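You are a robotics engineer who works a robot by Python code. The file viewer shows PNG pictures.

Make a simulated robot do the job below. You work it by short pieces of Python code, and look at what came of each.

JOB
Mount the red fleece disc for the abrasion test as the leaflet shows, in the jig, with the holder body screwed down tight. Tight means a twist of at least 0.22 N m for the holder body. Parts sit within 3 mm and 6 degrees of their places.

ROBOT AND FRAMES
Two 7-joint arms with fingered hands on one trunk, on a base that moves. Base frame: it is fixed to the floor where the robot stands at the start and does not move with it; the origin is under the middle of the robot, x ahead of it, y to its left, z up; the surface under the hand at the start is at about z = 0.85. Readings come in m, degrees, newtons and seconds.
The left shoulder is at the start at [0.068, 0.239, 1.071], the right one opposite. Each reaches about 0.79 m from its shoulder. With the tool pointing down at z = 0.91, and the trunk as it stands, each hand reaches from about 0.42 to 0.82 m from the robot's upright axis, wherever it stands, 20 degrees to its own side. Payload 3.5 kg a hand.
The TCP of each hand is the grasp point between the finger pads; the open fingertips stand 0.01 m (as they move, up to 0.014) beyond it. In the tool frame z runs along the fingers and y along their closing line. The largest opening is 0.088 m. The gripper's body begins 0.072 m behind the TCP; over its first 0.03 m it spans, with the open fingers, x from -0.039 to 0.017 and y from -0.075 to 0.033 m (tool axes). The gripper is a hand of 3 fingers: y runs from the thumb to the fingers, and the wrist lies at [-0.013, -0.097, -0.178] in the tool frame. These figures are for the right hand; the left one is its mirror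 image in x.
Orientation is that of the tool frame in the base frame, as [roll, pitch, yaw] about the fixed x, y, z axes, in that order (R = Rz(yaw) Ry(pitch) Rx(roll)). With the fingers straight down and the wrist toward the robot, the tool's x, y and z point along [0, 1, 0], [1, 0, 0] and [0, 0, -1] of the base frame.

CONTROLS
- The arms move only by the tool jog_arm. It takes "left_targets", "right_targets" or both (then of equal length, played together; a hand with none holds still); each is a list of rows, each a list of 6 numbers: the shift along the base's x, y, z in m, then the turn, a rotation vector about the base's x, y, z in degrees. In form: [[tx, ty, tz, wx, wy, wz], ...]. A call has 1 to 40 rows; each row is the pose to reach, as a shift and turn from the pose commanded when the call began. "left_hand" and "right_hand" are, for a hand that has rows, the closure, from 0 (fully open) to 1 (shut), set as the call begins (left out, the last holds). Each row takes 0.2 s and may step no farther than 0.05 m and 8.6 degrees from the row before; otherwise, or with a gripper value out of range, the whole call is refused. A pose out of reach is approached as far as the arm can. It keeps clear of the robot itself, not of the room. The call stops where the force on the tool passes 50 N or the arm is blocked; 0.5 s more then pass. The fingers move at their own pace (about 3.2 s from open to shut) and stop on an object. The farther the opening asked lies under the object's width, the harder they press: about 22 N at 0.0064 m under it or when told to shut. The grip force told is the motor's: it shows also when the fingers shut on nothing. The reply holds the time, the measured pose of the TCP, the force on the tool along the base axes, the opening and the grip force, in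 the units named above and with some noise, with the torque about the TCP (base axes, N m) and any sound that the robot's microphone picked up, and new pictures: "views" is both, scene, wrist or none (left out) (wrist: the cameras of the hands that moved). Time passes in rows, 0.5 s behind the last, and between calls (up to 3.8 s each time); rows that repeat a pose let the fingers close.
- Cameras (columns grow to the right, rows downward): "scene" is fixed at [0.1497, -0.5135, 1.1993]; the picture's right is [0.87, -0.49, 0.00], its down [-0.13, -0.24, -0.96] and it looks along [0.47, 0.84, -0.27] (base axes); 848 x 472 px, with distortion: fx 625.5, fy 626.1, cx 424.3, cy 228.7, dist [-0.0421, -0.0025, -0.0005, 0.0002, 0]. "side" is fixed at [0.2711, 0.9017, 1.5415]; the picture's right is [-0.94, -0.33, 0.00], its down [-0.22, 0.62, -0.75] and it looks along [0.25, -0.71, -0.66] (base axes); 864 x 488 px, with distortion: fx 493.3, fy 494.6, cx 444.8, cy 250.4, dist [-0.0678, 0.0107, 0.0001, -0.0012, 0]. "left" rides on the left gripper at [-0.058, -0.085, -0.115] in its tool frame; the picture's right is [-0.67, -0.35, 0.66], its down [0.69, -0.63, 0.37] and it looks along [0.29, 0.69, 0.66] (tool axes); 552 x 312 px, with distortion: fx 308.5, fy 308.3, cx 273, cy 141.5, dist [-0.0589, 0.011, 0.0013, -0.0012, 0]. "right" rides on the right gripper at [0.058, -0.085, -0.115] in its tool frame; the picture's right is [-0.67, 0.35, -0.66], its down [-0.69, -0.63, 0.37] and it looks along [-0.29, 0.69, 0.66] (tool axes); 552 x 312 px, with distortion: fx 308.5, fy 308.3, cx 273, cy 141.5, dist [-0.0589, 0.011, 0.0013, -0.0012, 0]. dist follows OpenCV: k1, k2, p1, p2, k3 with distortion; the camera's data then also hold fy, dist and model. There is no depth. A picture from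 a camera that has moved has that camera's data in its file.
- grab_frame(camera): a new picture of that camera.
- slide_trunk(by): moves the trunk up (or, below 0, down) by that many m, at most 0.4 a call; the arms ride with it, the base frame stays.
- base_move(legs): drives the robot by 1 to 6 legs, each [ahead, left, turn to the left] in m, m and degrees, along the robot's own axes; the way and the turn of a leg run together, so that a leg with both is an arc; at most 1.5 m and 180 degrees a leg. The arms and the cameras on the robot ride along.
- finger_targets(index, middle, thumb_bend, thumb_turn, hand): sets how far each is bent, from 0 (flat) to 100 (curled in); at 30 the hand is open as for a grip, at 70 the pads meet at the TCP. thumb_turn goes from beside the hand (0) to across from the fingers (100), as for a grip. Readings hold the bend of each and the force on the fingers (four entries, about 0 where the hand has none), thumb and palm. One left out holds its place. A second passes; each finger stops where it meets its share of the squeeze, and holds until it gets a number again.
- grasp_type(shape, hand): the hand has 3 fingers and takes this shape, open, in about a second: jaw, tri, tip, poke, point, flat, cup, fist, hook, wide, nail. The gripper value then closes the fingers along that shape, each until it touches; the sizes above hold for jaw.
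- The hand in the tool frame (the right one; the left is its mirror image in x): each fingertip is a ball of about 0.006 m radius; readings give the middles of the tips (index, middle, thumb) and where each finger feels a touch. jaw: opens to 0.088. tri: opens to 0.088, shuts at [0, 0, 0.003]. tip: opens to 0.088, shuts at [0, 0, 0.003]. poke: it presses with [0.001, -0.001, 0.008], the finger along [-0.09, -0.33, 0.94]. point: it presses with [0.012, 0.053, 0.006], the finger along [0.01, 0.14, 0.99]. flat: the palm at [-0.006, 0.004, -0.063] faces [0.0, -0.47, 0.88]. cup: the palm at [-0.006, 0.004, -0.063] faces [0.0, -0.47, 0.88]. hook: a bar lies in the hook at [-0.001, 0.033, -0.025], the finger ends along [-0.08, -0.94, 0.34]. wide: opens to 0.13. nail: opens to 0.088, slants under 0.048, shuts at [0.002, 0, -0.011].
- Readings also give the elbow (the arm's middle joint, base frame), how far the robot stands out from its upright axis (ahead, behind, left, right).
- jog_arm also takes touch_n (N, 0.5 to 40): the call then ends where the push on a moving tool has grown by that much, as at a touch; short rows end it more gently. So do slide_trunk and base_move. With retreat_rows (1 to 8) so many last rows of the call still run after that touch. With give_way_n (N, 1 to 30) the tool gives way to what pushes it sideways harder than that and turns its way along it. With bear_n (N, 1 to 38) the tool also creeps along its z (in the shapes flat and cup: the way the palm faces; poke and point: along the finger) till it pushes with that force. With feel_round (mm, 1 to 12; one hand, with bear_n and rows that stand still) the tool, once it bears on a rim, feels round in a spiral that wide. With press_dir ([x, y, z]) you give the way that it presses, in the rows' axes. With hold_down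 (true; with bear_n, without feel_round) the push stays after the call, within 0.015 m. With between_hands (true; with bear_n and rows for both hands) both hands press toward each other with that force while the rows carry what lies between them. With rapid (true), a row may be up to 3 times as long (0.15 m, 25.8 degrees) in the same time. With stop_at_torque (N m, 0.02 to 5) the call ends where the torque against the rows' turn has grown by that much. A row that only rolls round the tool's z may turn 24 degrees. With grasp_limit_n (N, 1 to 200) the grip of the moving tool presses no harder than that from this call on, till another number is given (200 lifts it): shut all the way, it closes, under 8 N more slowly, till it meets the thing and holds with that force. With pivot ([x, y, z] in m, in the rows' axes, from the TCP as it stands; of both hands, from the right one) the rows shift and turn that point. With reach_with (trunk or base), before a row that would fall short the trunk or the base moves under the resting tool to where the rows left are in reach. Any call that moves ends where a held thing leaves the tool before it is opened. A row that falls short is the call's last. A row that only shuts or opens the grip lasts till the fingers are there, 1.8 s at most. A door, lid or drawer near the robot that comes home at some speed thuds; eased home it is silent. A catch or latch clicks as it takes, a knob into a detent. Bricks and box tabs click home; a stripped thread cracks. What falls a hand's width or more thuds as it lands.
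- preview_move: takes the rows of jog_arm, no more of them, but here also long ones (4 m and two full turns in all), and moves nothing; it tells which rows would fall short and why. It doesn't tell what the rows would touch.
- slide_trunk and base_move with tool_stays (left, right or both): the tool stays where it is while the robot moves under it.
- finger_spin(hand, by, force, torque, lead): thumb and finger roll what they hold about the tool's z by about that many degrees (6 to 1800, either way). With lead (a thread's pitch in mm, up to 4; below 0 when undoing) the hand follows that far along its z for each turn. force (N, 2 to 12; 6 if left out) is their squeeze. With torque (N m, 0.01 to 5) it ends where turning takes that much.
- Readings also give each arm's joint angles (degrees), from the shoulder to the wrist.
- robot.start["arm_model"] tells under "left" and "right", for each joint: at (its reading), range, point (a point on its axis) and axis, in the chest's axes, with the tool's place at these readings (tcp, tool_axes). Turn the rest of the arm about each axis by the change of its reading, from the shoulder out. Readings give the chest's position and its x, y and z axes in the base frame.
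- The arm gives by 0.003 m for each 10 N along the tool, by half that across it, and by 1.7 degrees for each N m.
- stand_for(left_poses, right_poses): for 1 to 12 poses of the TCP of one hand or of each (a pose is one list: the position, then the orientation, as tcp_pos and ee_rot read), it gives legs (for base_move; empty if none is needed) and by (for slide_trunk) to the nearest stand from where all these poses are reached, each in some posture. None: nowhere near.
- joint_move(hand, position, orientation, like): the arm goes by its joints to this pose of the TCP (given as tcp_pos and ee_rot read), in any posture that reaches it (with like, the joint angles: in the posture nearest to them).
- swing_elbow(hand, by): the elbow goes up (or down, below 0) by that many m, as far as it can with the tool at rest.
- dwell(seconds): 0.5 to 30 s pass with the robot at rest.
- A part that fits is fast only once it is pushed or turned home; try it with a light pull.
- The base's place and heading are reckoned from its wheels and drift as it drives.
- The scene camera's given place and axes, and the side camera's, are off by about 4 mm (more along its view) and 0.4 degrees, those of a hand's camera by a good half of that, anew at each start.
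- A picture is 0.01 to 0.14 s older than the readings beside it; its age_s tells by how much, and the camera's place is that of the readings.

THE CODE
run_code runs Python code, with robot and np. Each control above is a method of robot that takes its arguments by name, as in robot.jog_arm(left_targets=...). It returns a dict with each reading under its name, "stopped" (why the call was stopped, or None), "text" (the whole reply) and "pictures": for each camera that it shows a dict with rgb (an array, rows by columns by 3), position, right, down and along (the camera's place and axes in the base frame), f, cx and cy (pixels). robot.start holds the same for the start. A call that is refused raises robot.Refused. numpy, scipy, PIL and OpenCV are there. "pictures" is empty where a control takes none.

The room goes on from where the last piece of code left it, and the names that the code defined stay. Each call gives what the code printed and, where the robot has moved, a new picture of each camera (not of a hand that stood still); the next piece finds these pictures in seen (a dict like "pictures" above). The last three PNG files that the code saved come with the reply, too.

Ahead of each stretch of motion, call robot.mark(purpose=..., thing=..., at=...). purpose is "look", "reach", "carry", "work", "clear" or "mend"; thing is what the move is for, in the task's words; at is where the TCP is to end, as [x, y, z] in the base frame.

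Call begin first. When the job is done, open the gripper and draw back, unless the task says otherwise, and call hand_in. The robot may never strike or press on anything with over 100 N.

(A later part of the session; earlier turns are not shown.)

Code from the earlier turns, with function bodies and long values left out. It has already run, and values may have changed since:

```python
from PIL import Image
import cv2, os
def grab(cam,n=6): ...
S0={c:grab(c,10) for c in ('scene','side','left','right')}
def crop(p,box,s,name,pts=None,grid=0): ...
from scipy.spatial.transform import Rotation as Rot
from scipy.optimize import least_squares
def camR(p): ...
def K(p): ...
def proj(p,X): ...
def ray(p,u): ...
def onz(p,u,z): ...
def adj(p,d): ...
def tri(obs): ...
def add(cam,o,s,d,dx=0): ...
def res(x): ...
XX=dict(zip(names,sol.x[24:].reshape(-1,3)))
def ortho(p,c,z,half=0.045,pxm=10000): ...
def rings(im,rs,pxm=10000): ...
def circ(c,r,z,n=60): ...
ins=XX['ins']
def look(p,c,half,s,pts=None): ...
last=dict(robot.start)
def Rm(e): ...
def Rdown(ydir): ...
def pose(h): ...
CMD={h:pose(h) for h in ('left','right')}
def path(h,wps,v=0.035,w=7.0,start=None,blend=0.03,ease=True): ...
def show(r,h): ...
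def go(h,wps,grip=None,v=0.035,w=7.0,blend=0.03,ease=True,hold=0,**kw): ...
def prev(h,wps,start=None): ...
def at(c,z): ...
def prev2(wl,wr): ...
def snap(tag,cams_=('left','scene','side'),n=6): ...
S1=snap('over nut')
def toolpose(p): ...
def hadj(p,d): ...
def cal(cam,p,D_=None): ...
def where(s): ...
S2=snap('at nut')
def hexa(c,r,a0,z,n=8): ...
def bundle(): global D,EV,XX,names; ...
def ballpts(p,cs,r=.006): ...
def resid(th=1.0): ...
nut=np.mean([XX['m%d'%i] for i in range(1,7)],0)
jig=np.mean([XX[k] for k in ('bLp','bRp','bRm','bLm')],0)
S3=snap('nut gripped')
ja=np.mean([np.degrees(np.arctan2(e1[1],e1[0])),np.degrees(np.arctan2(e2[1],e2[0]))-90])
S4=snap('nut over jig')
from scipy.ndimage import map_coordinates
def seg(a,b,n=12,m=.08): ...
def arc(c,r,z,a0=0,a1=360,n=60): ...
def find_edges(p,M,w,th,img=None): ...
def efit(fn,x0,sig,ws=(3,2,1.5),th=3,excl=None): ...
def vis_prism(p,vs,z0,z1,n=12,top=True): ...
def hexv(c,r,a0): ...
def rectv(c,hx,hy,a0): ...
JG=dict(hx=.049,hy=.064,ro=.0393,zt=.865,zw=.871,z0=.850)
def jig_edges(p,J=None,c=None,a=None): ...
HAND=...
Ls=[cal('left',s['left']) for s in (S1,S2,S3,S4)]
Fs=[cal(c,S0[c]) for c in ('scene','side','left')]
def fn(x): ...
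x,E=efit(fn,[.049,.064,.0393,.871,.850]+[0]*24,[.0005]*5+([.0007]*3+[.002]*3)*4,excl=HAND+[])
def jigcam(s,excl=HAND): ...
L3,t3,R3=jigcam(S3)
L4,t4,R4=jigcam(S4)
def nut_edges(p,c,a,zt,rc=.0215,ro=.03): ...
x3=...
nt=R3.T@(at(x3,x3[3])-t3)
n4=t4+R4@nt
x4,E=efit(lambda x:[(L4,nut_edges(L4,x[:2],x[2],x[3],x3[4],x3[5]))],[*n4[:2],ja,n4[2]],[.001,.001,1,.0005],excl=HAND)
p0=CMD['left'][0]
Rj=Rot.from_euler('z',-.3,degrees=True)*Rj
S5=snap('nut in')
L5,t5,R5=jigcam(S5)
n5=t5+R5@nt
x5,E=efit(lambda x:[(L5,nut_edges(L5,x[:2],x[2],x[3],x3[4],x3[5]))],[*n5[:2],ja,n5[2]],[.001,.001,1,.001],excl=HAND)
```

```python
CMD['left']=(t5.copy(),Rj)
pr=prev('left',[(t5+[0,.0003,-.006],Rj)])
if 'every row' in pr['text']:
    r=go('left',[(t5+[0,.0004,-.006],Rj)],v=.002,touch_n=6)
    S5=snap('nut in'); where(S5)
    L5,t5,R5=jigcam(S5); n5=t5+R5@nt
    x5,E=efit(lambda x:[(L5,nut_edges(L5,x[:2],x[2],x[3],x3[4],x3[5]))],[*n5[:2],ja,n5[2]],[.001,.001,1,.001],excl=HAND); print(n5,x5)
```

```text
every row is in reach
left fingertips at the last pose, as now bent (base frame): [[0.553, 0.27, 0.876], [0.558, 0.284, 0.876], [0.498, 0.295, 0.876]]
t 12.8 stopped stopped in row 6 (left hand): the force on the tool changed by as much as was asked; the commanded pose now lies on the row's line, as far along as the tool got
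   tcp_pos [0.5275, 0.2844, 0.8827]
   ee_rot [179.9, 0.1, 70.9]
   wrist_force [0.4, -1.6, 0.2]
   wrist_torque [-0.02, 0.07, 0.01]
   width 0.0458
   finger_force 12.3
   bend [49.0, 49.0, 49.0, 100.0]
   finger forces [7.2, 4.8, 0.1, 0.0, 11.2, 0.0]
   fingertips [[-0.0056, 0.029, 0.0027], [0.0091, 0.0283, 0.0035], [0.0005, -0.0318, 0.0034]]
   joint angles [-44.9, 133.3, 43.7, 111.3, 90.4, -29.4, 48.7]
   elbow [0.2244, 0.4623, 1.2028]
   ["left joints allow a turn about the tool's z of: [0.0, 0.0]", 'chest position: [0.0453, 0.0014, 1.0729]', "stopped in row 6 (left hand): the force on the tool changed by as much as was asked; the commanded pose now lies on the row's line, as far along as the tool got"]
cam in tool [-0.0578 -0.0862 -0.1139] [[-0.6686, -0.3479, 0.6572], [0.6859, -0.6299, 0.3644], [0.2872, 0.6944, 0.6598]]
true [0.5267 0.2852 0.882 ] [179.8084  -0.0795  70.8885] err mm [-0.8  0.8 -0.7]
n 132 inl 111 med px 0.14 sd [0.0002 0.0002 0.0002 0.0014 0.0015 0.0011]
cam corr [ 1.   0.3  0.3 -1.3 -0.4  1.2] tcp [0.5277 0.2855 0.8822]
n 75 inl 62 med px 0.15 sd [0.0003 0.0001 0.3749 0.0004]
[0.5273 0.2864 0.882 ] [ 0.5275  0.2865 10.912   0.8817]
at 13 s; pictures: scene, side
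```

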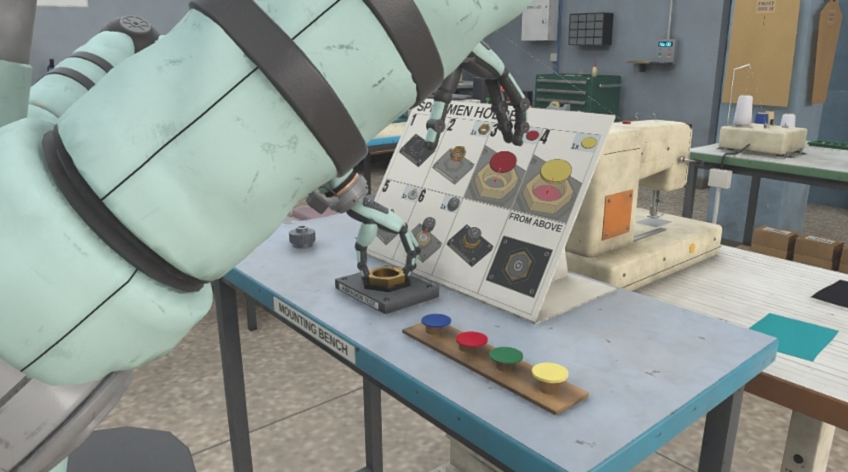

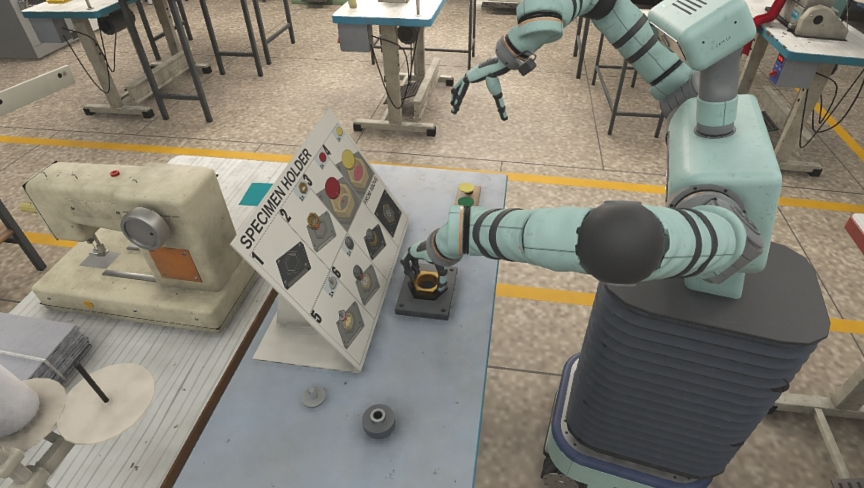

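```python
CMD['left']=(t5.copy(),Rj)
robot.mark(purpose='clear',thing='holder nut',at=t5.tolist())
def grip(c,n=1,**kw):
    r=robot.jog_arm(left_targets=[[0]*6]*n,left_hand=c,**kw); last.update(r); show(r,'left'); return r
r=grip(0.33)
S6=snap('nut released'); L6,t6,R6=jigcam(S6)
x6,E=efit(lambda x:[(L6,nut_edges(L6,x[:2],x[2],x[3],x3[4],x3[5]))],[*jig[:2],ja,.880],[.001,.001,1,.001],excl=HAND); print(x6)
def both(wl,wr,v=.035,blend=.03,frac=.7):
    rl=path('left',wl,v,blend=blend); n=len(rl); m=max(2,int(n*frac))
    d=np.r_[np.array(wr[0])-CMD['right'][0],(wr[1]*CMD['right'][1].inv()).as_rotvec(degrees=True)]
    s=np.clip(np.arange(1,n+1)/m,0,1); s=s*s*(3-2*s)
    return rl,(s[:,None]*d).round(5).tolist()
red=XX['red']; yel=XX['yel']; print(red,yel)
Rd=Rdown(-19)
wl=[(at(t6,.925),Rj),(at(red,.925),Rd),(at(red,.893),Rd)]; wr=(np.array([.53,-.14,1.13]),CMD['right'][1])
rl,rr=both(wl,wr)
ext=[np.r_[np.array(p)-CMD['left'][0],(R*CMD['left'][1].inv()).as_rotvec(degrees=True)].tolist() for p,R in [(at(red,.873),Rd),(at(red,.91),Rd),(at(jig,.91),Rd),(at(jig,.888),Rd),(at(jig,.92),Rd),(at(yel,.92),Rd),(at(yel,.874),Rd),(at(yel,.91),Rd),(at(jig,.91),Rd),(at(jig,.888),Rd),(at(jig,.93),Rd),([.52,.53,.93],Rdown(0)),(at(ins,.91),Rdown(10)),(at(ins,.868),Rdown(10))]]
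print(len(rl),robot.preview_move(left_targets=rl+ext,right_targets=rr+[rr[-1]]*len(ext))['text'])
crop(L6,(200,80,420,312),5,'a.png',proj(L6,nut_edges(L6,x6[:2],x6[2],x6[3],x3[4],x3[5])[:,:3]),grid=10)
```

```text
t 14.2 stopped None
   tcp_pos [0.5278, 0.2844, 0.8819]
   ee_rot [179.9, 0.2, 70.9]
   wrist_force [-0.5, -0.8, 0.5]
   wrist_torque [0.02, -0.04, 0.04]
   width 0.0602
   finger_force 0.0
   bend [43.0, 42.0, 43.0, 99.0]
   finger forces [0.0, 0.1, 0.1, 0.1, 0.0, 0.0]
   fingertips [[-0.0054, 0.0352, 0.0031], [0.0086, 0.0369, 0.0029], [-0.0009, -0.0376, 0.003]]
   joint angles [-45.0, 133.3, 43.6, 111.5, 89.9, -29.3, 49.2]
   elbow [0.2244, 0.4623, 1.2028]
   ["left joints allow a turn about the tool's z of: [0.0, 0.0]", 'chest position: [0.0452, 0.0015, 1.0729]']
cam in tool [-0.0575 -0.0861 -0.1142] [[-0.6678, -0.3484, 0.6578], [0.6866, -0.6296, 0.3635], [0.2875, 0.6944, 0.6597]]
n 121 inl 101 med px 0.14 sd [0.0002 0.0002 0.0002 0.0014 0.0015 0.0012]
cam corr [-0.2 -0.3  0.1 -1.3 -0.1  1.6] tcp [0.527  0.2853 0.8815]
n 70 inl 56 med px 0.18 sd [0.0003 0.0001 0.3943 0.0004]
[ 0.5278  0.2864 11.4225  0.8809]
[0.5293 0.0553 0.8713] [ 0.5574 -0.0544  0.8724]
11 left hand would fall short: row 7, 8, 9, 10, 11, 12, 13, 14, 17, 18, 19, 20 (row 7: joint 1, 2 at its end (1 is at the shoulder); short by 0.022 m and 0.0 degrees; another posture of the arm reaches the last pose; with reach_with the robot looks for a place from which the rows are in reach)
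left fingertips at the last pose, as now bent (base frame): [[0.65, 0.565, 0.864], [0.648, 0.579, 0.864], [0.578, 0.557, 0.864]]
right fingertips at the last pose, as now bent (base frame): [[0.578, -0.135, 1.13], [0.579, -0.149, 1.129], [0.479, -0.14, 1.132]]
at 14 s; pictures: scene, left, side, a.png
```

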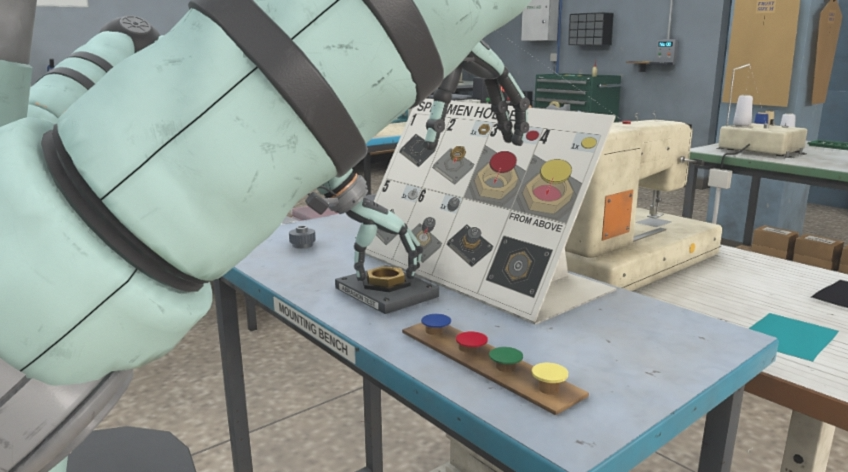

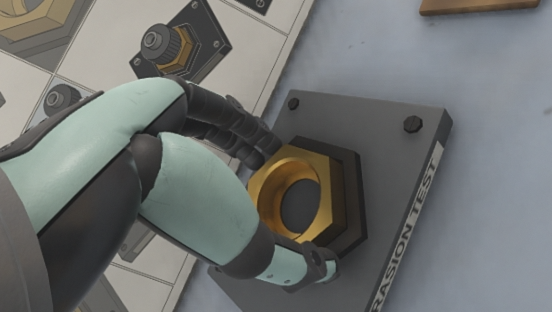

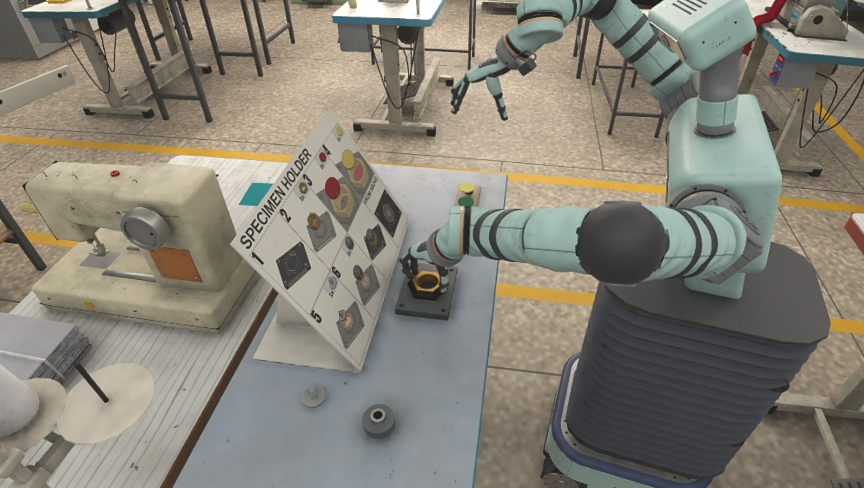

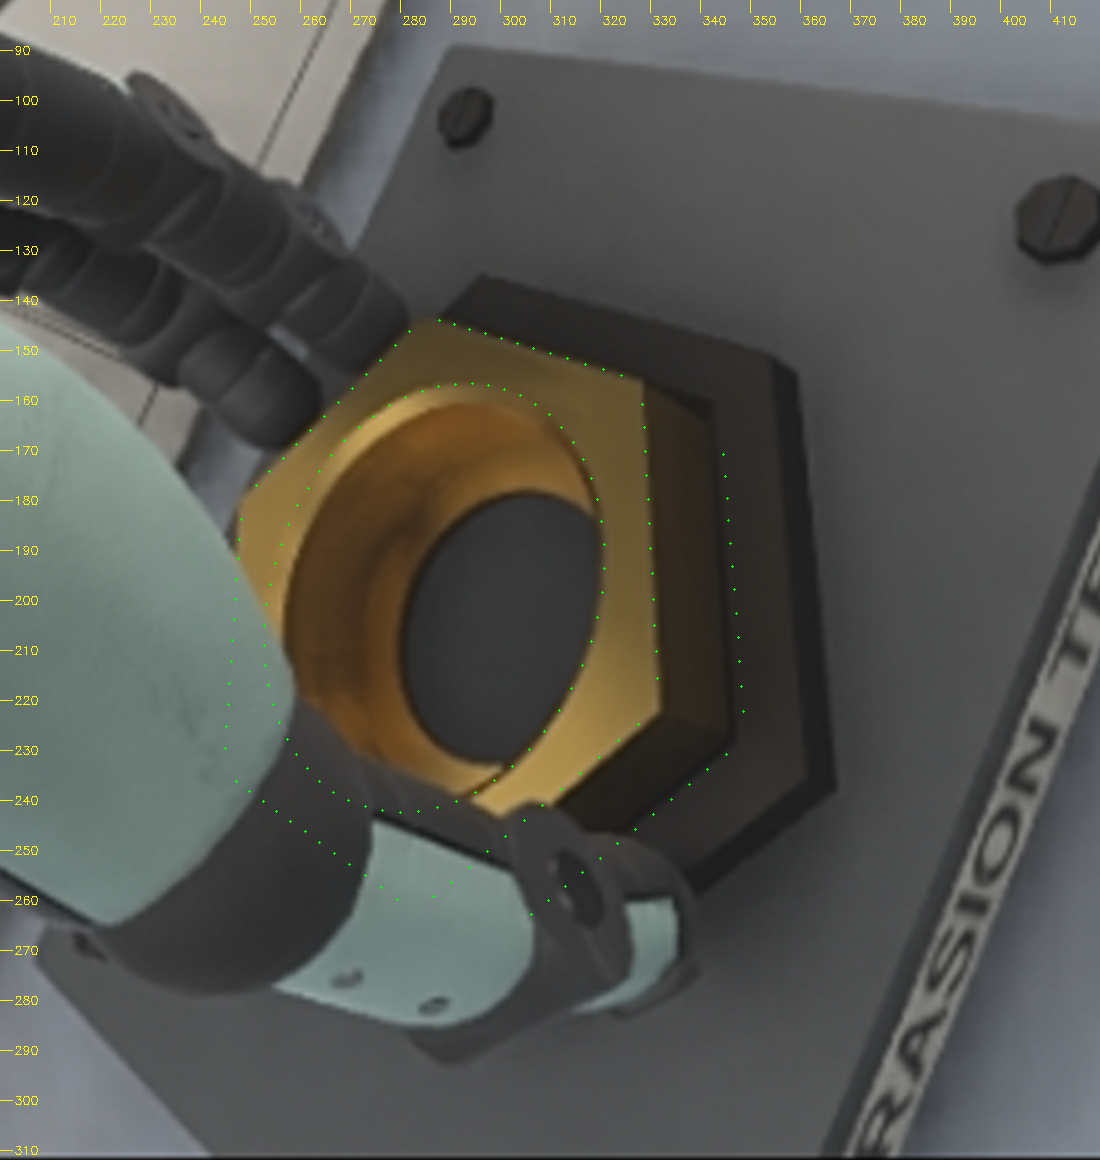

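```python
AM=robot.start['arm_model']
def fk(q,h='left',rd=None):
    rd=rd or last; m=AM[h]; R=np.eye(3); t=np.zeros(3); pts=[]
    for i in range(7):
        p=np.array(m['point'][i]); a=np.array(m['axis'][i]); a=a/np.linalg.norm(a)
        pts.append(R@p+t)
        Ri=Rot.from_rotvec(a*np.radians(q[i]-m['at'][i])).as_matrix()
        t=t+R@(p-Ri@p); R=R@Ri
    A=np.array(rd['chest axes']).T; c=np.array(rd['chest position'])
    return c+A@(R@np.array(m['tcp'])+t),A@R@np.array(m['tool_axes']).T,c+np.array(pts)@A.T
q=np.array(last['left_joint angles']); p,R,pts=fk(q); print(p,Rot.from_matrix(R).as_euler('xyz',degrees=True),pts[3])
def ik(p,R,q0,fix=None,h='left'):
    def rs(q):
        a,b,_=fk(q,h); r=np.r_[(a-p)*1000,(Rot.from_matrix(b)*R.inv()).as_rotvec(degrees=True)*3,(q-q0)*1e-3]
        return r if fix is None else np.r_[r,(_[3][2]-fix)*300]
    s=least_squares(rs,q0); return s.x,np.abs(s.fun[:6]).max()
qq=q.copy()
for ez in np.arange(1.2,.85,-.025):
    qq,e=ik(t6,Rj,qq,ez); print(round(ez,3),qq.round(0),round(e,1),fk(qq)[2][3])
```

```text
[0.5243 0.2838 0.8856] [179.8055  -0.0351  70.9631] [0.2254 0.4612 1.2052]
1.2 [-48. 133.  46. 110.  91. -30.  47.] 0.0 [0.2276 0.4625 1.2   ]
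1.175 [-62. 130.  64. 110.  89. -37.  47.] 0.0 [0.2225 0.4775 1.175 ]
1.15 [-80. 128.  84. 109.  88. -44.  47.] 0.0 [0.2183 0.4882 1.15  ]
1.125 [-98. 129. 105. 109.  87. -51.  47.] 0.0 [0.2146 0.4952 1.125 ]
1.1 [-114.  131.  123.  110.   86.  -57.   46.] 0.0 [0.2115 0.4989 1.1   ]
1.075 [-125.  134.  137.  110.   85.  -63.   46.] 0.0 [0.209  0.4996 1.075 ]
1.05 [-132.  138.  147.  111.   85.  -69.   45.] 0.0 [0.2071 0.4975 1.05  ]
1.025 [-137.  143.  155.  111.   84.  -75.   45.] 0.0 [0.2058 0.4924 1.025 ]
1.0 [-141.  148.  162.  111.   84.  -81.   44.] 0.0 [0.2053 0.4843 1.    ]
0.975 [-143.  153.  168.  112.   84.  -88.   43.] 0.0 [0.2057 0.4728 0.975 ]
0.95 [-145.  159.  173.  112.   83.  -95.   42.] 0.0 [0.2071 0.4574 0.95  ]
0.925 [-145.  166.  178.  112.   83. -102.   41.] 0.0 [0.2099 0.4369 0.925 ]
0.9 [-145.  173.  184.  112.   82. -110.   40.] 0.0 [0.2146 0.4093 0.9   ]
0.875 [-144.  183.  191.  112.   80. -121.   38.] 0.0 [0.223  0.3683 0.875 ]
at 14 s; pictures: none, as the robot has not moved
```

```python
for yd in (-70,-50,-30,0,20,40):
    print('left',yd); prev2([(at(t6,.925),Rj),(at(red,.925),Rdown(yd)),(at(red,.873),Rdown(yd)),(at(yel,.91),Rdown(yd)),(at(yel,.874),Rdown(yd))],[wr]*5)
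for yd in (20,35,50,65,80,95):
    print('right',yd,robot.stand_for(right_poses=[[*at(jig,.889),180,0,90+yd]])['text'].replace('\n',' '))
for yd in (20,35,45,55):
    print('right path',yd)
    wr_=[(at(red,.92),Rdown(11)),(at(red,.874),Rdown(11)),(at(red,.91),Rdown(11)),(at(jig,.91),Rdown(yd)),(at(jig,.889),Rdown(yd))]
    prev2([(at(t6,.93),Rj)]+[([.55,.56,.93],Rdown(10))]*4,wr_)
```

```text
left -70
left hand would fall short: row 2, 3, 4, 5 (row 2: joint 1, 2 at its end (1 is at the shoulder); short by 0.071 m and 15.0 degrees; another posture of the arm reaches the last pose; with reach_with the robot looks for a place from which the rows are in reach)
left -50
left hand would fall short: row 2, 3, 4, 5 (row 2: joint 1, 2 at its end (1 is at the shoulder); short by 0.07 m and 9.0 degrees; another posture of the arm reaches the last pose; with reach_with the robot looks for a place from which the rows are in reach)
left -30
left hand would fall short: row 2, 3, 4, 5 (row 2: joint 1, 2 at its end (1 is at the shoulder); short by 0.076 m and 3.0 degrees; another posture of the arm reaches the last pose; with reach_with the robot looks for a place from which the rows are in reach)
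left 0
left hand would fall short: row 2, 3, 4, 5 (row 2: joint 1, 2 at its end (1 is at the shoulder); short by 0.098 m and 8.0 degrees; another posture of the arm reaches the last pose; with reach_with the robot looks for a place from which the rows are in reach)
left 20
left hand would fall short: row 2, 3, 4, 5 (row 2: joint 1, 2 at its end (1 is at the shoulder); short by 0.111 m and 19.0 degrees; another posture of the arm reaches the last pose; with reach_with the robot looks for a place from which the rows are in reach)
left 40
left hand would fall short: row 2, 3, 4, 5 (row 2: joint 1, 2 at its end (1 is at the shoulder); short by 0.122 m and 31.0 degrees; another posture of the arm reaches the last pose; with reach_with the robot looks for a place from which the rows are in reach)
right 20 legs: [[0.0, 0.15, 0.0]] by: 0.0
right 35 legs: [[0.075, 0.075, 0.0]] by: 0.0
right 50 legs: [[0.075, 0.075, 0.0]] by: 0.0
right 65 legs: [[0.075, 0.075, 0.0]] by: 0.0
right 80 legs: [[0.075, 0.075, 0.0]] by: -0.1
right 95 legs: [[0.075, 0.15, 0.0]] by: 0.0
right path 20
right hand would fall short: row 4, 5 (row 4: the arm would meet the robot's body; short by 0.058 m and 2.0 degrees; no clear posture reaches the last pose from here; it does with the base 0.071 m ahead and 0.071 to the left; it does with the tool turned by [14.0, -6.0, 0.0] degrees about the base axes; with reach_with the robot looks for a place from which the rows are in reach)
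right path 35
right hand would fall short: row 4, 5 (row 4: the arm would meet the robot's body; short by 0.038 m and 4.0 degrees; no clear posture reaches the last pose from here; it does with the base 0.071 m ahead and 0.071 to the left; it does with the tool turned by [15.0, -3.0, 0.0] degrees about the base axes; with reach_with the robot looks for a place from which the rows are in reach)
right path 45
right hand would fall short: row 4, 5 (row 4: the arm would meet the robot's body; short by 0.027 m and 4.0 degrees; no clear posture reaches the last pose from here; it does with the base 0.1 m ahead and 0.0 to the left; it does with the tool turned by [15.0, 0.0, 0.0] degrees about the base axes; with reach_with the robot looks for a place from which the rows are in reach)
right path 55
right hand would fall short: row 4, 5 (row 4: the arm would meet the robot's body; short by 0.02 m and 4.0 degrees; no clear posture reaches the last pose from here; it does with the base 0.1 m ahead and 0.0 to the left; it does with the tool turned by [12.0, -9.0, 0.0] degrees about the base axes; with reach_with the robot looks for a place from which the rows are in reach)
at 14 s; pictures: scene, side
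```

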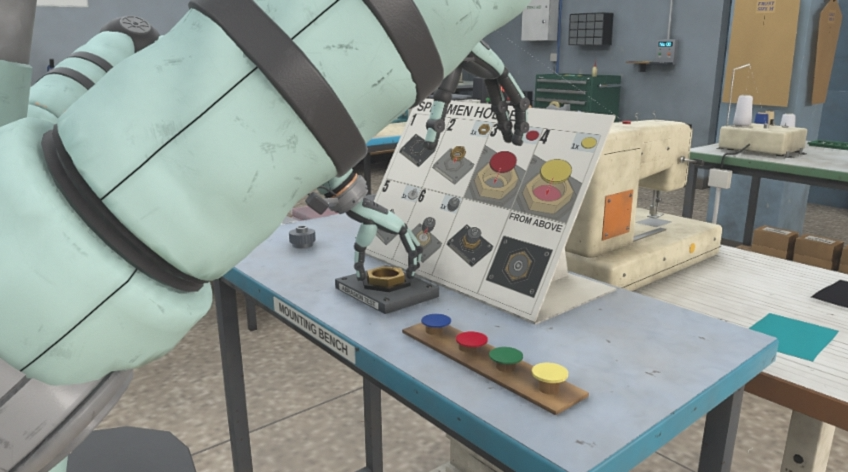

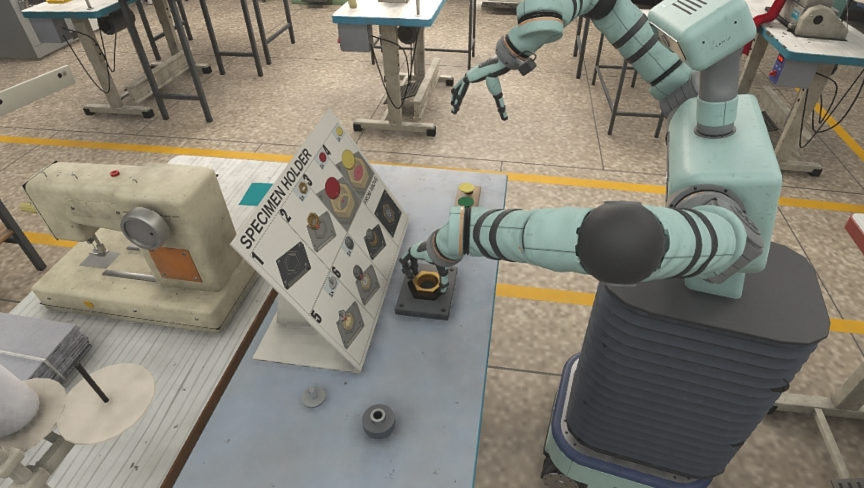

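```python
def leafclear(P):
    P=np.atleast_2d(P); n=np.array([.98,.197,0]); o=np.array([.5667,.4982,.852]); top=np.array([.7958,.1143,1.117])-np.array([.650,.0843,.853])
    up=np.array([top@n,top[2]]); L=np.linalg.norm(up); up/=L
    a=(P-o)@n; z=P[:,2]-o[2]; s=np.clip(a*up[0]+z*up[1],0,L); w=(P-o)@np.array([.197,-.98,0]); dw=w-np.clip(w,0,.423)
    return np.sqrt((a-s*up[0])**2+(z-s*up[1])**2+dw**2)
for name,tp in (('jig',at(jig,.889)),('red',at(red,.93)),('yel',at(yel,.874)),('ins',at(ins,.87)),('body',at(XX['body'],.875))):
    qq=np.array([110,45,-80,100,100,-60,40.])
    for ez in (1.25,1.2,1.15,1.1,1.05,1.0):
        qq,e=ik(tp,Rd if name in('jig','red','yel') else Rdown(10),qq,ez); print(name,ez,qq.round(0),round(e,1),fk(qq)[2][3])
```

```text
jig 1.25 [ 146.   79. -155.  117.   75.  -19.   61.] 0.0 [0.2493 0.4428 1.25  ]
jig 1.2 [ 128.   89. -129.  118.   82.  -34.   54.] 0.0 [0.2345 0.4806 1.2   ]
jig 1.15 [ 97.  93. -91. 119.  86. -47.  52.] 0.0 [0.2255 0.5024 1.15  ]
jig 1.1 [ 67.  90. -55. 118.  88. -60.  51.] 0.0 [0.2209 0.5131 1.1   ]
jig 1.05 [ 50.  82. -32. 117.  90. -72.  51.] 0.0 [0.2199 0.514  1.05  ]
jig 1.0 [ 42.  73. -18. 117.  90. -84.  51.] 0.0 [0.222 0.505 1.   ]
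red 1.25 [ 134.   53. -116.  115.   84.  -50.   96.] 0.0 [0.342  0.3276 1.25  ]
red 1.2 [120.  57. -99. 115.  85. -64.  95.] 0.0 [0.3561 0.3571 1.2   ]
red 1.15 [107.  57. -83. 115.  86. -77.  94.] 0.0 [0.3654 0.3725 1.15  ]
red 1.1 [ 96.  55. -69. 115.  87. -89.  93.] 0.0 [0.3709 0.3771 1.1   ]
red 1.05 [  85.   50.  -55.  115.   87. -101.   92.] 0.0 [0.3729 0.3716 1.05  ]
red 1.0 [  77.   43.  -44.  114.   87. -114.   92.] 0.0 [0.3709 0.3554 1.    ]
yel 1.25 [ 141.   20. -132.   94.   87.  -30.  104.] 0.0 [0.3515 0.1602 1.25  ]
yel 1.2 [ 126.   30. -112.   95.   84.  -52.  101.] 0.0 [0.3857 0.2204 1.2   ]
yel 1.15 [114.  33. -97.  95.  82. -66.  99.] 0.0 [0.4003 0.25   1.15  ]
yel 1.1 [104.  33. -84.  95.  79. -78.  97.] 0.0 [0.4058 0.265  1.1   ]
yel 1.05 [ 94.  31. -71.  95.  77. -90.  94.] 0.0 [0.4042 0.2688 1.05  ]
yel 1.0 [  85.   26.  -58.   94.   74. -100.   91.] 0.0 [0.3957 0.2618 1.    ]
ins 1.25 [ 127.   62. -184.   66.  232.  -27.  -59.] 3.0 [0.3234 0.4045 1.2048]
ins 1.2 [ 125.   62. -182.   63.  230.  -29.  -55.] 0.2 [0.3253 0.4069 1.1975]
ins 1.15 [ 115.   39. -221.   64.  293.  -59.  -62.] 0.0 [0.3853 0.3263 1.15  ]
ins 1.1 [ 105.   30. -239.   64.  316.  -75.  -52.] 0.0 [0.399  0.3036 1.1   ]
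ins 1.05 [  95.   26. -255.   65.  336.  -87.  -41.] 0.0 [0.3992 0.2983 1.05  ]
ins 1.0 [  84.   25. -273.   65.  356.  -98.  -27.] 0.0 [0.3876 0.3084 1.    ]
body 1.25 [ 153.   81. -196.   90.  216.  -14.  -72.] 0.0 [0.2191 0.4608 1.25  ]
body 1.2 [ 164.  100. -185.   89.  123.  -22.    7.] 0.0 [0.158 0.507 1.2  ]
body 1.15 [ 173.  113. -181.   88.  106.  -37.   20.] 0.0 [0.1298 0.5245 1.15  ]
body 1.1 [ 177.  124. -173.   88.   98.  -51.   24.] 0.0 [0.1158 0.5298 1.1   ]
body 1.05 [ 183.  135. -167.   88.   93.  -64.   25.] 0.0 [0.1125 0.5253 1.05  ]
body 1.0 [ 190.  145. -160.   87.   87.  -78.   25.] 0.0 [0.1203 0.511  1.    ]
at 14 s; pictures: none, as the robot has not moved
```

```python
def simj(pa,Ra,pb,Rb,ez,verbose=False):
    qa,_=ik(pa,Ra,q.copy()); qb,_=ik(pb,Rb,np.array([100,55,-75,115,86,-80,94.]),ez)
    out=[]
    for s in np.linspace(0,1,11):
        p,R,pts=fk(qa+(qb-qa)*s); tp=p+np.array([[0,.04,.005],[0,-.04,.005],[0,.055,-.03],[0,.03,-.08]])@R.T
        out.append([*p,leafclear(tp).min(),tp[:,2].min(),np.degrees(np.arccos(-R[2,2])),*pts[3]])
    out=np.array(out); print(pa,pb,ez,qa.round(0),qb.round(0),'leaf',out[:,3].min().round(3),'zmin',out[:,4].min().round(3),'len',np.linalg.norm(np.diff(out[:,:3],axis=0),axis=1).sum().round(3))
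    if verbose: print(out)
    return qb
for ez in (1.2,1.15,1.1,1.05):
    simj(np.array([.50,.286,.96]),Rj,at(red,.96),Rd,ez,ez in(1.15,1.05))
```

```text
[0.5   0.286 0.96 ] [0.5293 0.0553 0.96  ] 1.2 [-34. 124.  49. 116. 106. -47.  43.] [120.  58. -93. 115.  91. -70.  92.] leaf 0.072 zmin 0.936 len 0.41
[0.5   0.286 0.96 ] [0.5293 0.0553 0.96  ] 1.15 [-34. 124.  49. 116. 106. -47.  43.] [107.  57. -77. 115.  92. -83.  92.] leaf 0.07 zmin 0.931 len 0.427
[[ 0.5     0.286   0.96    0.114   0.955   0.7432  0.1814  0.4864  1.2053]
 [ 0.5017  0.3344  0.9756  0.1102  0.9688  2.8716  0.152   0.5039  1.1931]
 [ 0.5012  0.3645  0.978   0.1057  0.9702  6.5263  0.1342  0.5191  1.1683]
 [ 0.5043  0.3726  0.9694  0.0969  0.9618 11.2129  0.1319  0.53    1.136 ]
 [ 0.5131  0.3573  0.9556  0.0847  0.9491 16.0967  0.1461  0.5342  1.1029]
 [ 0.5257  0.3205  0.9432  0.0738  0.9382 20.1309  0.1754  0.5299  1.0753]
 [ 0.5375  0.2673  0.9367  0.0697  0.9312 22.2922  0.2159  0.5162  1.0591]
 [ 0.5438  0.2055  0.937   0.0744  0.9307 21.7312  0.2617  0.4927  1.058 ]
 [ 0.5426  0.1444  0.9422  0.0899  0.9356 17.8988  0.306   0.4602  1.0738]
 [ 0.5359  0.0923  0.95    0.1103  0.9437 10.6177  0.342   0.4203  1.1055]
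 [ 0.5293  0.0553  0.96    0.1307  0.955   0.7432  0.364   0.375   1.15  ]]
[0.5   0.286 0.96 ] [0.5293 0.0553 0.96  ] 1.1 [-34. 124.  49. 116. 106. -47.  43.] [ 95.  54. -62. 114.  92. -96.  92.] leaf 0.067 zmin 0.922 len 0.45
[0.5   0.286 0.96 ] [0.5293 0.0553 0.96  ] 1.05 [-34. 124.  49. 116. 106. -47.  43.] [  86.   48.  -49.  114.   93. -108.   93.] leaf 0.064 zmin 0.911 len 0.478
[[ 0.5     0.286   0.96    0.114   0.955   0.7432  0.1814  0.4864  1.2053]
 [ 0.4988  0.3399  0.9752  0.1112  0.969   1.9203  0.1501  0.5061  1.1893]
 [ 0.4943  0.3764  0.9765  0.1083  0.9697  3.9703  0.13    0.5225  1.1605]
 [ 0.4929  0.392   0.9657  0.1008  0.9594  7.3829  0.1246  0.5337  1.1234]
 [ 0.4979  0.3853  0.9484  0.0885  0.9434 11.4491  0.1353  0.5377  1.0837]
 [ 0.5091  0.3569  0.9315  0.075   0.9252 15.149   0.1614  0.5329  1.0472]
 [ 0.5232  0.3101  0.9205  0.0652  0.913  17.4987  0.2     0.5182  1.0193]
 [ 0.5354  0.2501  0.9188  0.0635  0.9106 17.6466  0.2467  0.4933  1.0043]
 [ 0.5414  0.1836  0.9263  0.0748  0.9183 14.963   0.2957  0.4584  1.0044]
 [ 0.5393  0.1169  0.941   0.0979  0.934   9.1126  0.3408  0.4148  1.0202]
 [ 0.5293  0.0553  0.96    0.1307  0.955   0.7432  0.3764  0.3644  1.05  ]]
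at 14 s; pictures: none, as the robot has not moved
```

```python
robot.mark(purpose='clear',thing='holder nut',at=[.505,.28,.96])
wl=[(at(t6,.91),Rj),(np.array([.505,.28,.96]),Rj)]
rl,rr=both(wl,wr,v=.017,blend=.012,frac=1.0); print(len(rl),np.abs(np.diff(np.array(rr)[:,1])).max())
r=robot.jog_arm(left_targets=rl,right_targets=rr); last.update(r); show(r,'left'); print(r['right_tcp_pos'],r['right_elbow'])
CMD['left']=wl[-1]; CMD['right']=wr
S7=snap('lifted from nut',('left','scene','side','right'))
L7,t7,R7=jigcam(S7)
cs=[L7,cal('scene',S7['scene']),cal('side',S7['side']),L6]
def nut_top(p,c,a,zt): return np.vstack([np.vstack([seg([*u,zt],[*v,zt]) for u,v in zip(hexv(c,.0302,a),np.roll(hexv(c,.0302,a),-1,0))]),arc(c,.0213,zt)])
x7,E=efit(lambda x:[(p,nut_top(p,x[:2],x[2],x[3])) for p in cs],[*jig[:2],ja,.8805],[.001,.001,1,.001],excl=HAND,ws=(2,1.5,1)); print(x7)
Image.fromarray(np.hstack([look(p,at(jig,.875),h,300/h,nut_top(p,x7[:2],x7[2],x7[3])[::2,:3]) for p,h in zip(cs[:3],(60,30,30))])).save('a.png')
```

```text
7 0.03644
t 16.8 stopped None
   tcp_pos [0.5042, 0.2784, 0.9604]
   ee_rot [179.8, 0.1, 70.9]
   wrist_force [0.4, -0.5, 0.0]
   wrist_torque [0.0, 0.02, 0.02]
   width 0.06
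   finger_force 0.0
   bend [43.0, 43.0, 43.0, 99.0]
   finger forces [0.1, 0.1, 0.1, 0.1, 0.0, 0.0]
   fingertips [[-0.0054, 0.0352, 0.0031], [0.0086, 0.0369, 0.0029], [-0.0009, -0.0376, 0.003]]
   joint angles [-30.8, 125.5, 45.2, 116.4, 106.3, -45.8, 44.8]
   elbow [0.1851, 0.4846, 1.2128]
   ["left joints allow a turn about the tool's z of: [60.0, -90.0]", "right joints allow a turn about the tool's z of: [120.0, -30.0]", 'chest position: [0.0443, -0.0, 1.0729]']
[0.5277, -0.139, 1.1316] [0.288, -0.396, 1.2607]
cam in tool [-0.0575 -0.0863 -0.1144] [[-0.6701, -0.3491, 0.6551], [0.6858, -0.6289, 0.3663], [0.2841, 0.6947, 0.6608]]
n 170 inl 144 med px 0.16 sd [0.0003 0.0004 0.0003 0.0016 0.0015 0.0013]
cam corr [ 0.5 -0.   0.1 -0.2 -0.9  1.1] tcp [0.5038 0.2791 0.9601]
n 382 inl 353 med px 0.12 sd [0.0001 0.     0.2763 0.0001]
[ 0.527   0.2865 11.2053  0.8818]
at 17 s; pictures: scene, right, left, side, a.png
```

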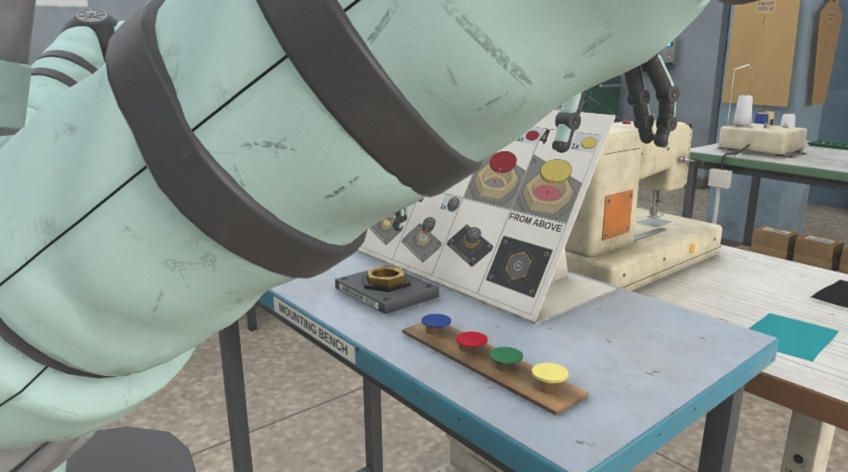

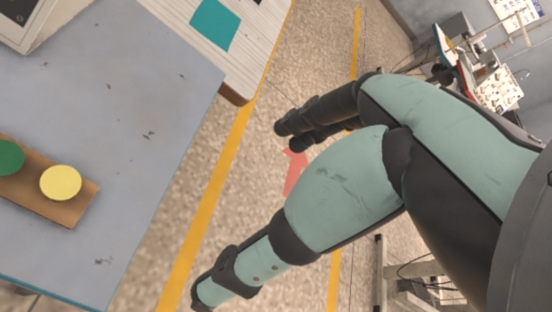

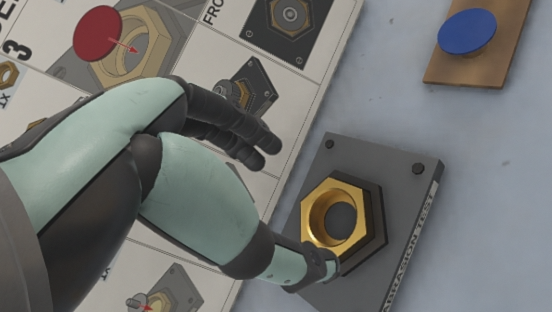

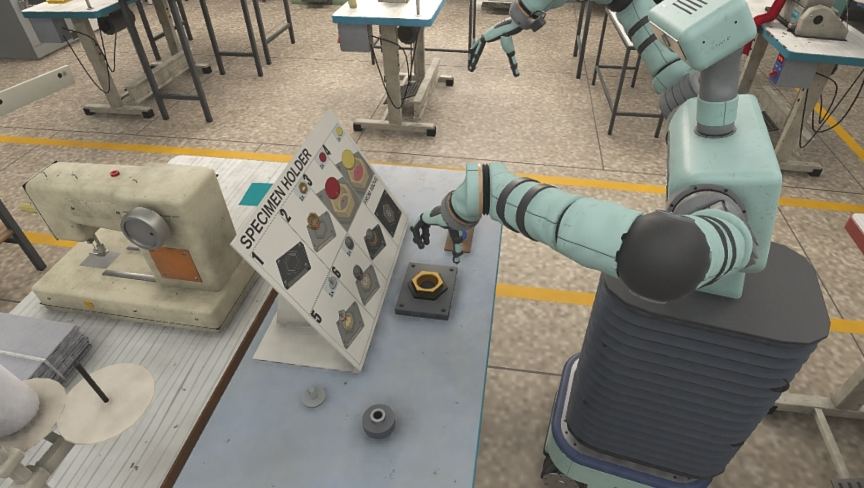

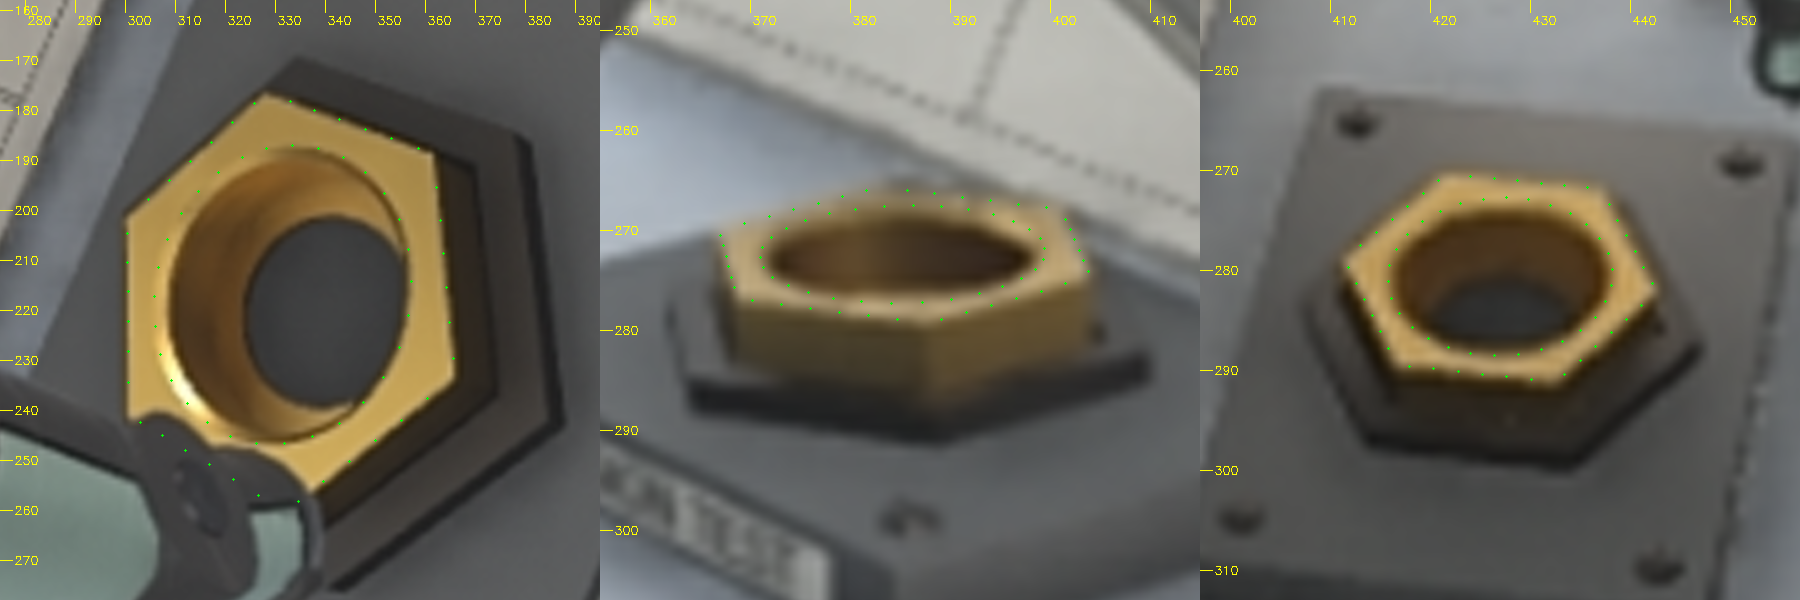

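```python
L2_,_,_=jigcam(S2); L1_,_,_=jigcam(S1)
cs2=[L1_,L2_,cal('scene',S2['scene']),cal('side',S2['side'])]
xn,E=efit(lambda x:[(p,np.vstack([vis_prism(p,hexv(x[:2],.0302,x[2]),x[4],x[3],12),arc(x[:2],.0213,x[3])])) for p in cs2],[*nut[:2],35.3,.865,.850],[.001,.001,1,.001,.001],excl=HAND,ws=(2,1.5,1)); print(xn)
cs3=[L1_,L2_,L7,L4]+Fs
xp,E=efit(lambda x:[(p,jig_edges(p,dict(JG,zt=x[2],z0=x[3],zw=x[4],hx=x[5],hy=x[6]),x[:2])) for p in Fs],[*jig[:2],.865,.85,.871,.05,.065],[.001]*7,ws=(2,1.5,1)); print(xp)
xb,E=efit(lambda x:[(p,np.vstack([arc(x7[:2],x[0],x[1],-20,100,40),arc(x7[:2],x[2],x[3],-20,100,40)])) for p in (L6,L7)]+[(cs[2],np.vstack([arc(x7[:2],x[0],x[1],-130,-10,30),arc(x7[:2],x[2],x[3],-120,-20,20)])),(cs[1],arc(x7[:2],x[0],x[1],0,120,30))],[.0198,.8803,.0145,.868],[.001]*4,excl=HAND,ws=(2,1.5,1)); print(xb)
```

```text
n 115 inl 98 med px 0.19 sd [0.0002 0.0003 0.0002 0.0018 0.0015 0.0012]
cam corr [-0.2  0.2  0.   0.6 -1.5  0.9] tcp [0.5057 0.3916 0.8675]
n 129 inl 127 med px 0.19 sd [0.0003 0.0003 0.0004 0.0017 0.0016 0.0013]
cam corr [-0.6  0.2  0.1 -0.2  0.4 -0.4] tcp [0.4468 0.4217 0.9079]
n 474 inl 392 med px 0.23 sd [0.0001 0.     0.2635 0.0001 0.0002]
[ 0.5063  0.3941 35.1459  0.8654  0.8502]
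n 677 inl 623 med px 0.12 sd [0.0001 0.0001 0.0001 0.0002 0.0001 0.0001 0.0001]
[0.5273 0.2865 0.865  0.85   0.8716 0.0497 0.0647]
n 200 inl 192 med px 0.08 sd [0.0002 0.0002 0.0002 0.0003]
[0.0198 0.8803 0.0147 0.8676]
at 17 s; pictures: none, as the robot has not moved
```

```python
def inner(p,ap,z):
    vs=hexv(jig,ap/np.cos(np.pi/6),ja); o=[]
    for i in range(6):
        a,b=vs[i],vs[(i+1)%6]; nr=np.array([b[1]-a[1],a[0]-b[0]]); nr/=np.linalg.norm(nr); d=p['position']-at(a,z)
        if -nr@d[:2]/np.linalg.norm(d)>0.3: o.append(seg([*a,z],[*b,z],14,.2))
    return np.vstack(o)
im=crop(L2_,(340,0,552,110),8,'a.png',proj(L2_,np.vstack([inner(L2_,.0268,.865),inner(L2_,.0268,.8695),inner(L2_,.0285,.8712)])[:,:3]),grid=10)
Image.fromarray(np.hstack([look(p,at(jig,.868),h,300/h,np.vstack([inner(p,.0268,.865),inner(p,.0268,.8695)])[::2,:3]) for p,h in zip(Fs,(25,25,30))])).save('b.png')
def tilt(M,c,rx,ry):
    R=Rot.from_rotvec([rx,ry,0],degrees=True); return np.c_[c+R.apply(M[:,:3]-c),R.apply(M[:,3:])]
xt,E=efit(lambda x:[(p,tilt(nut_top(p,x[:2],x[2],x[3]),at(x,x[3]),x[4],x[5])) for p in cs],[*x7,0,0],[.001,.001,1,.001,3,3],excl=HAND,ws=(2,1.5,1)); print(xt)
a=crop(S5['left'],(230,120,380,270),6,None); b=crop(S6['left'],(230,120,380,270),6,None); Image.fromarray(np.hstack([a,b])).save('c.png')
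```

```text
n 379 inl 353 med px 0.12 sd [0.0001 0.     0.2766 0.0001 0.2399 0.1753]
[ 0.527   0.2865 11.2131  0.8818 -0.1399 -0.1637]
at 17 s; pictures: a.png, b.png, c.png
```

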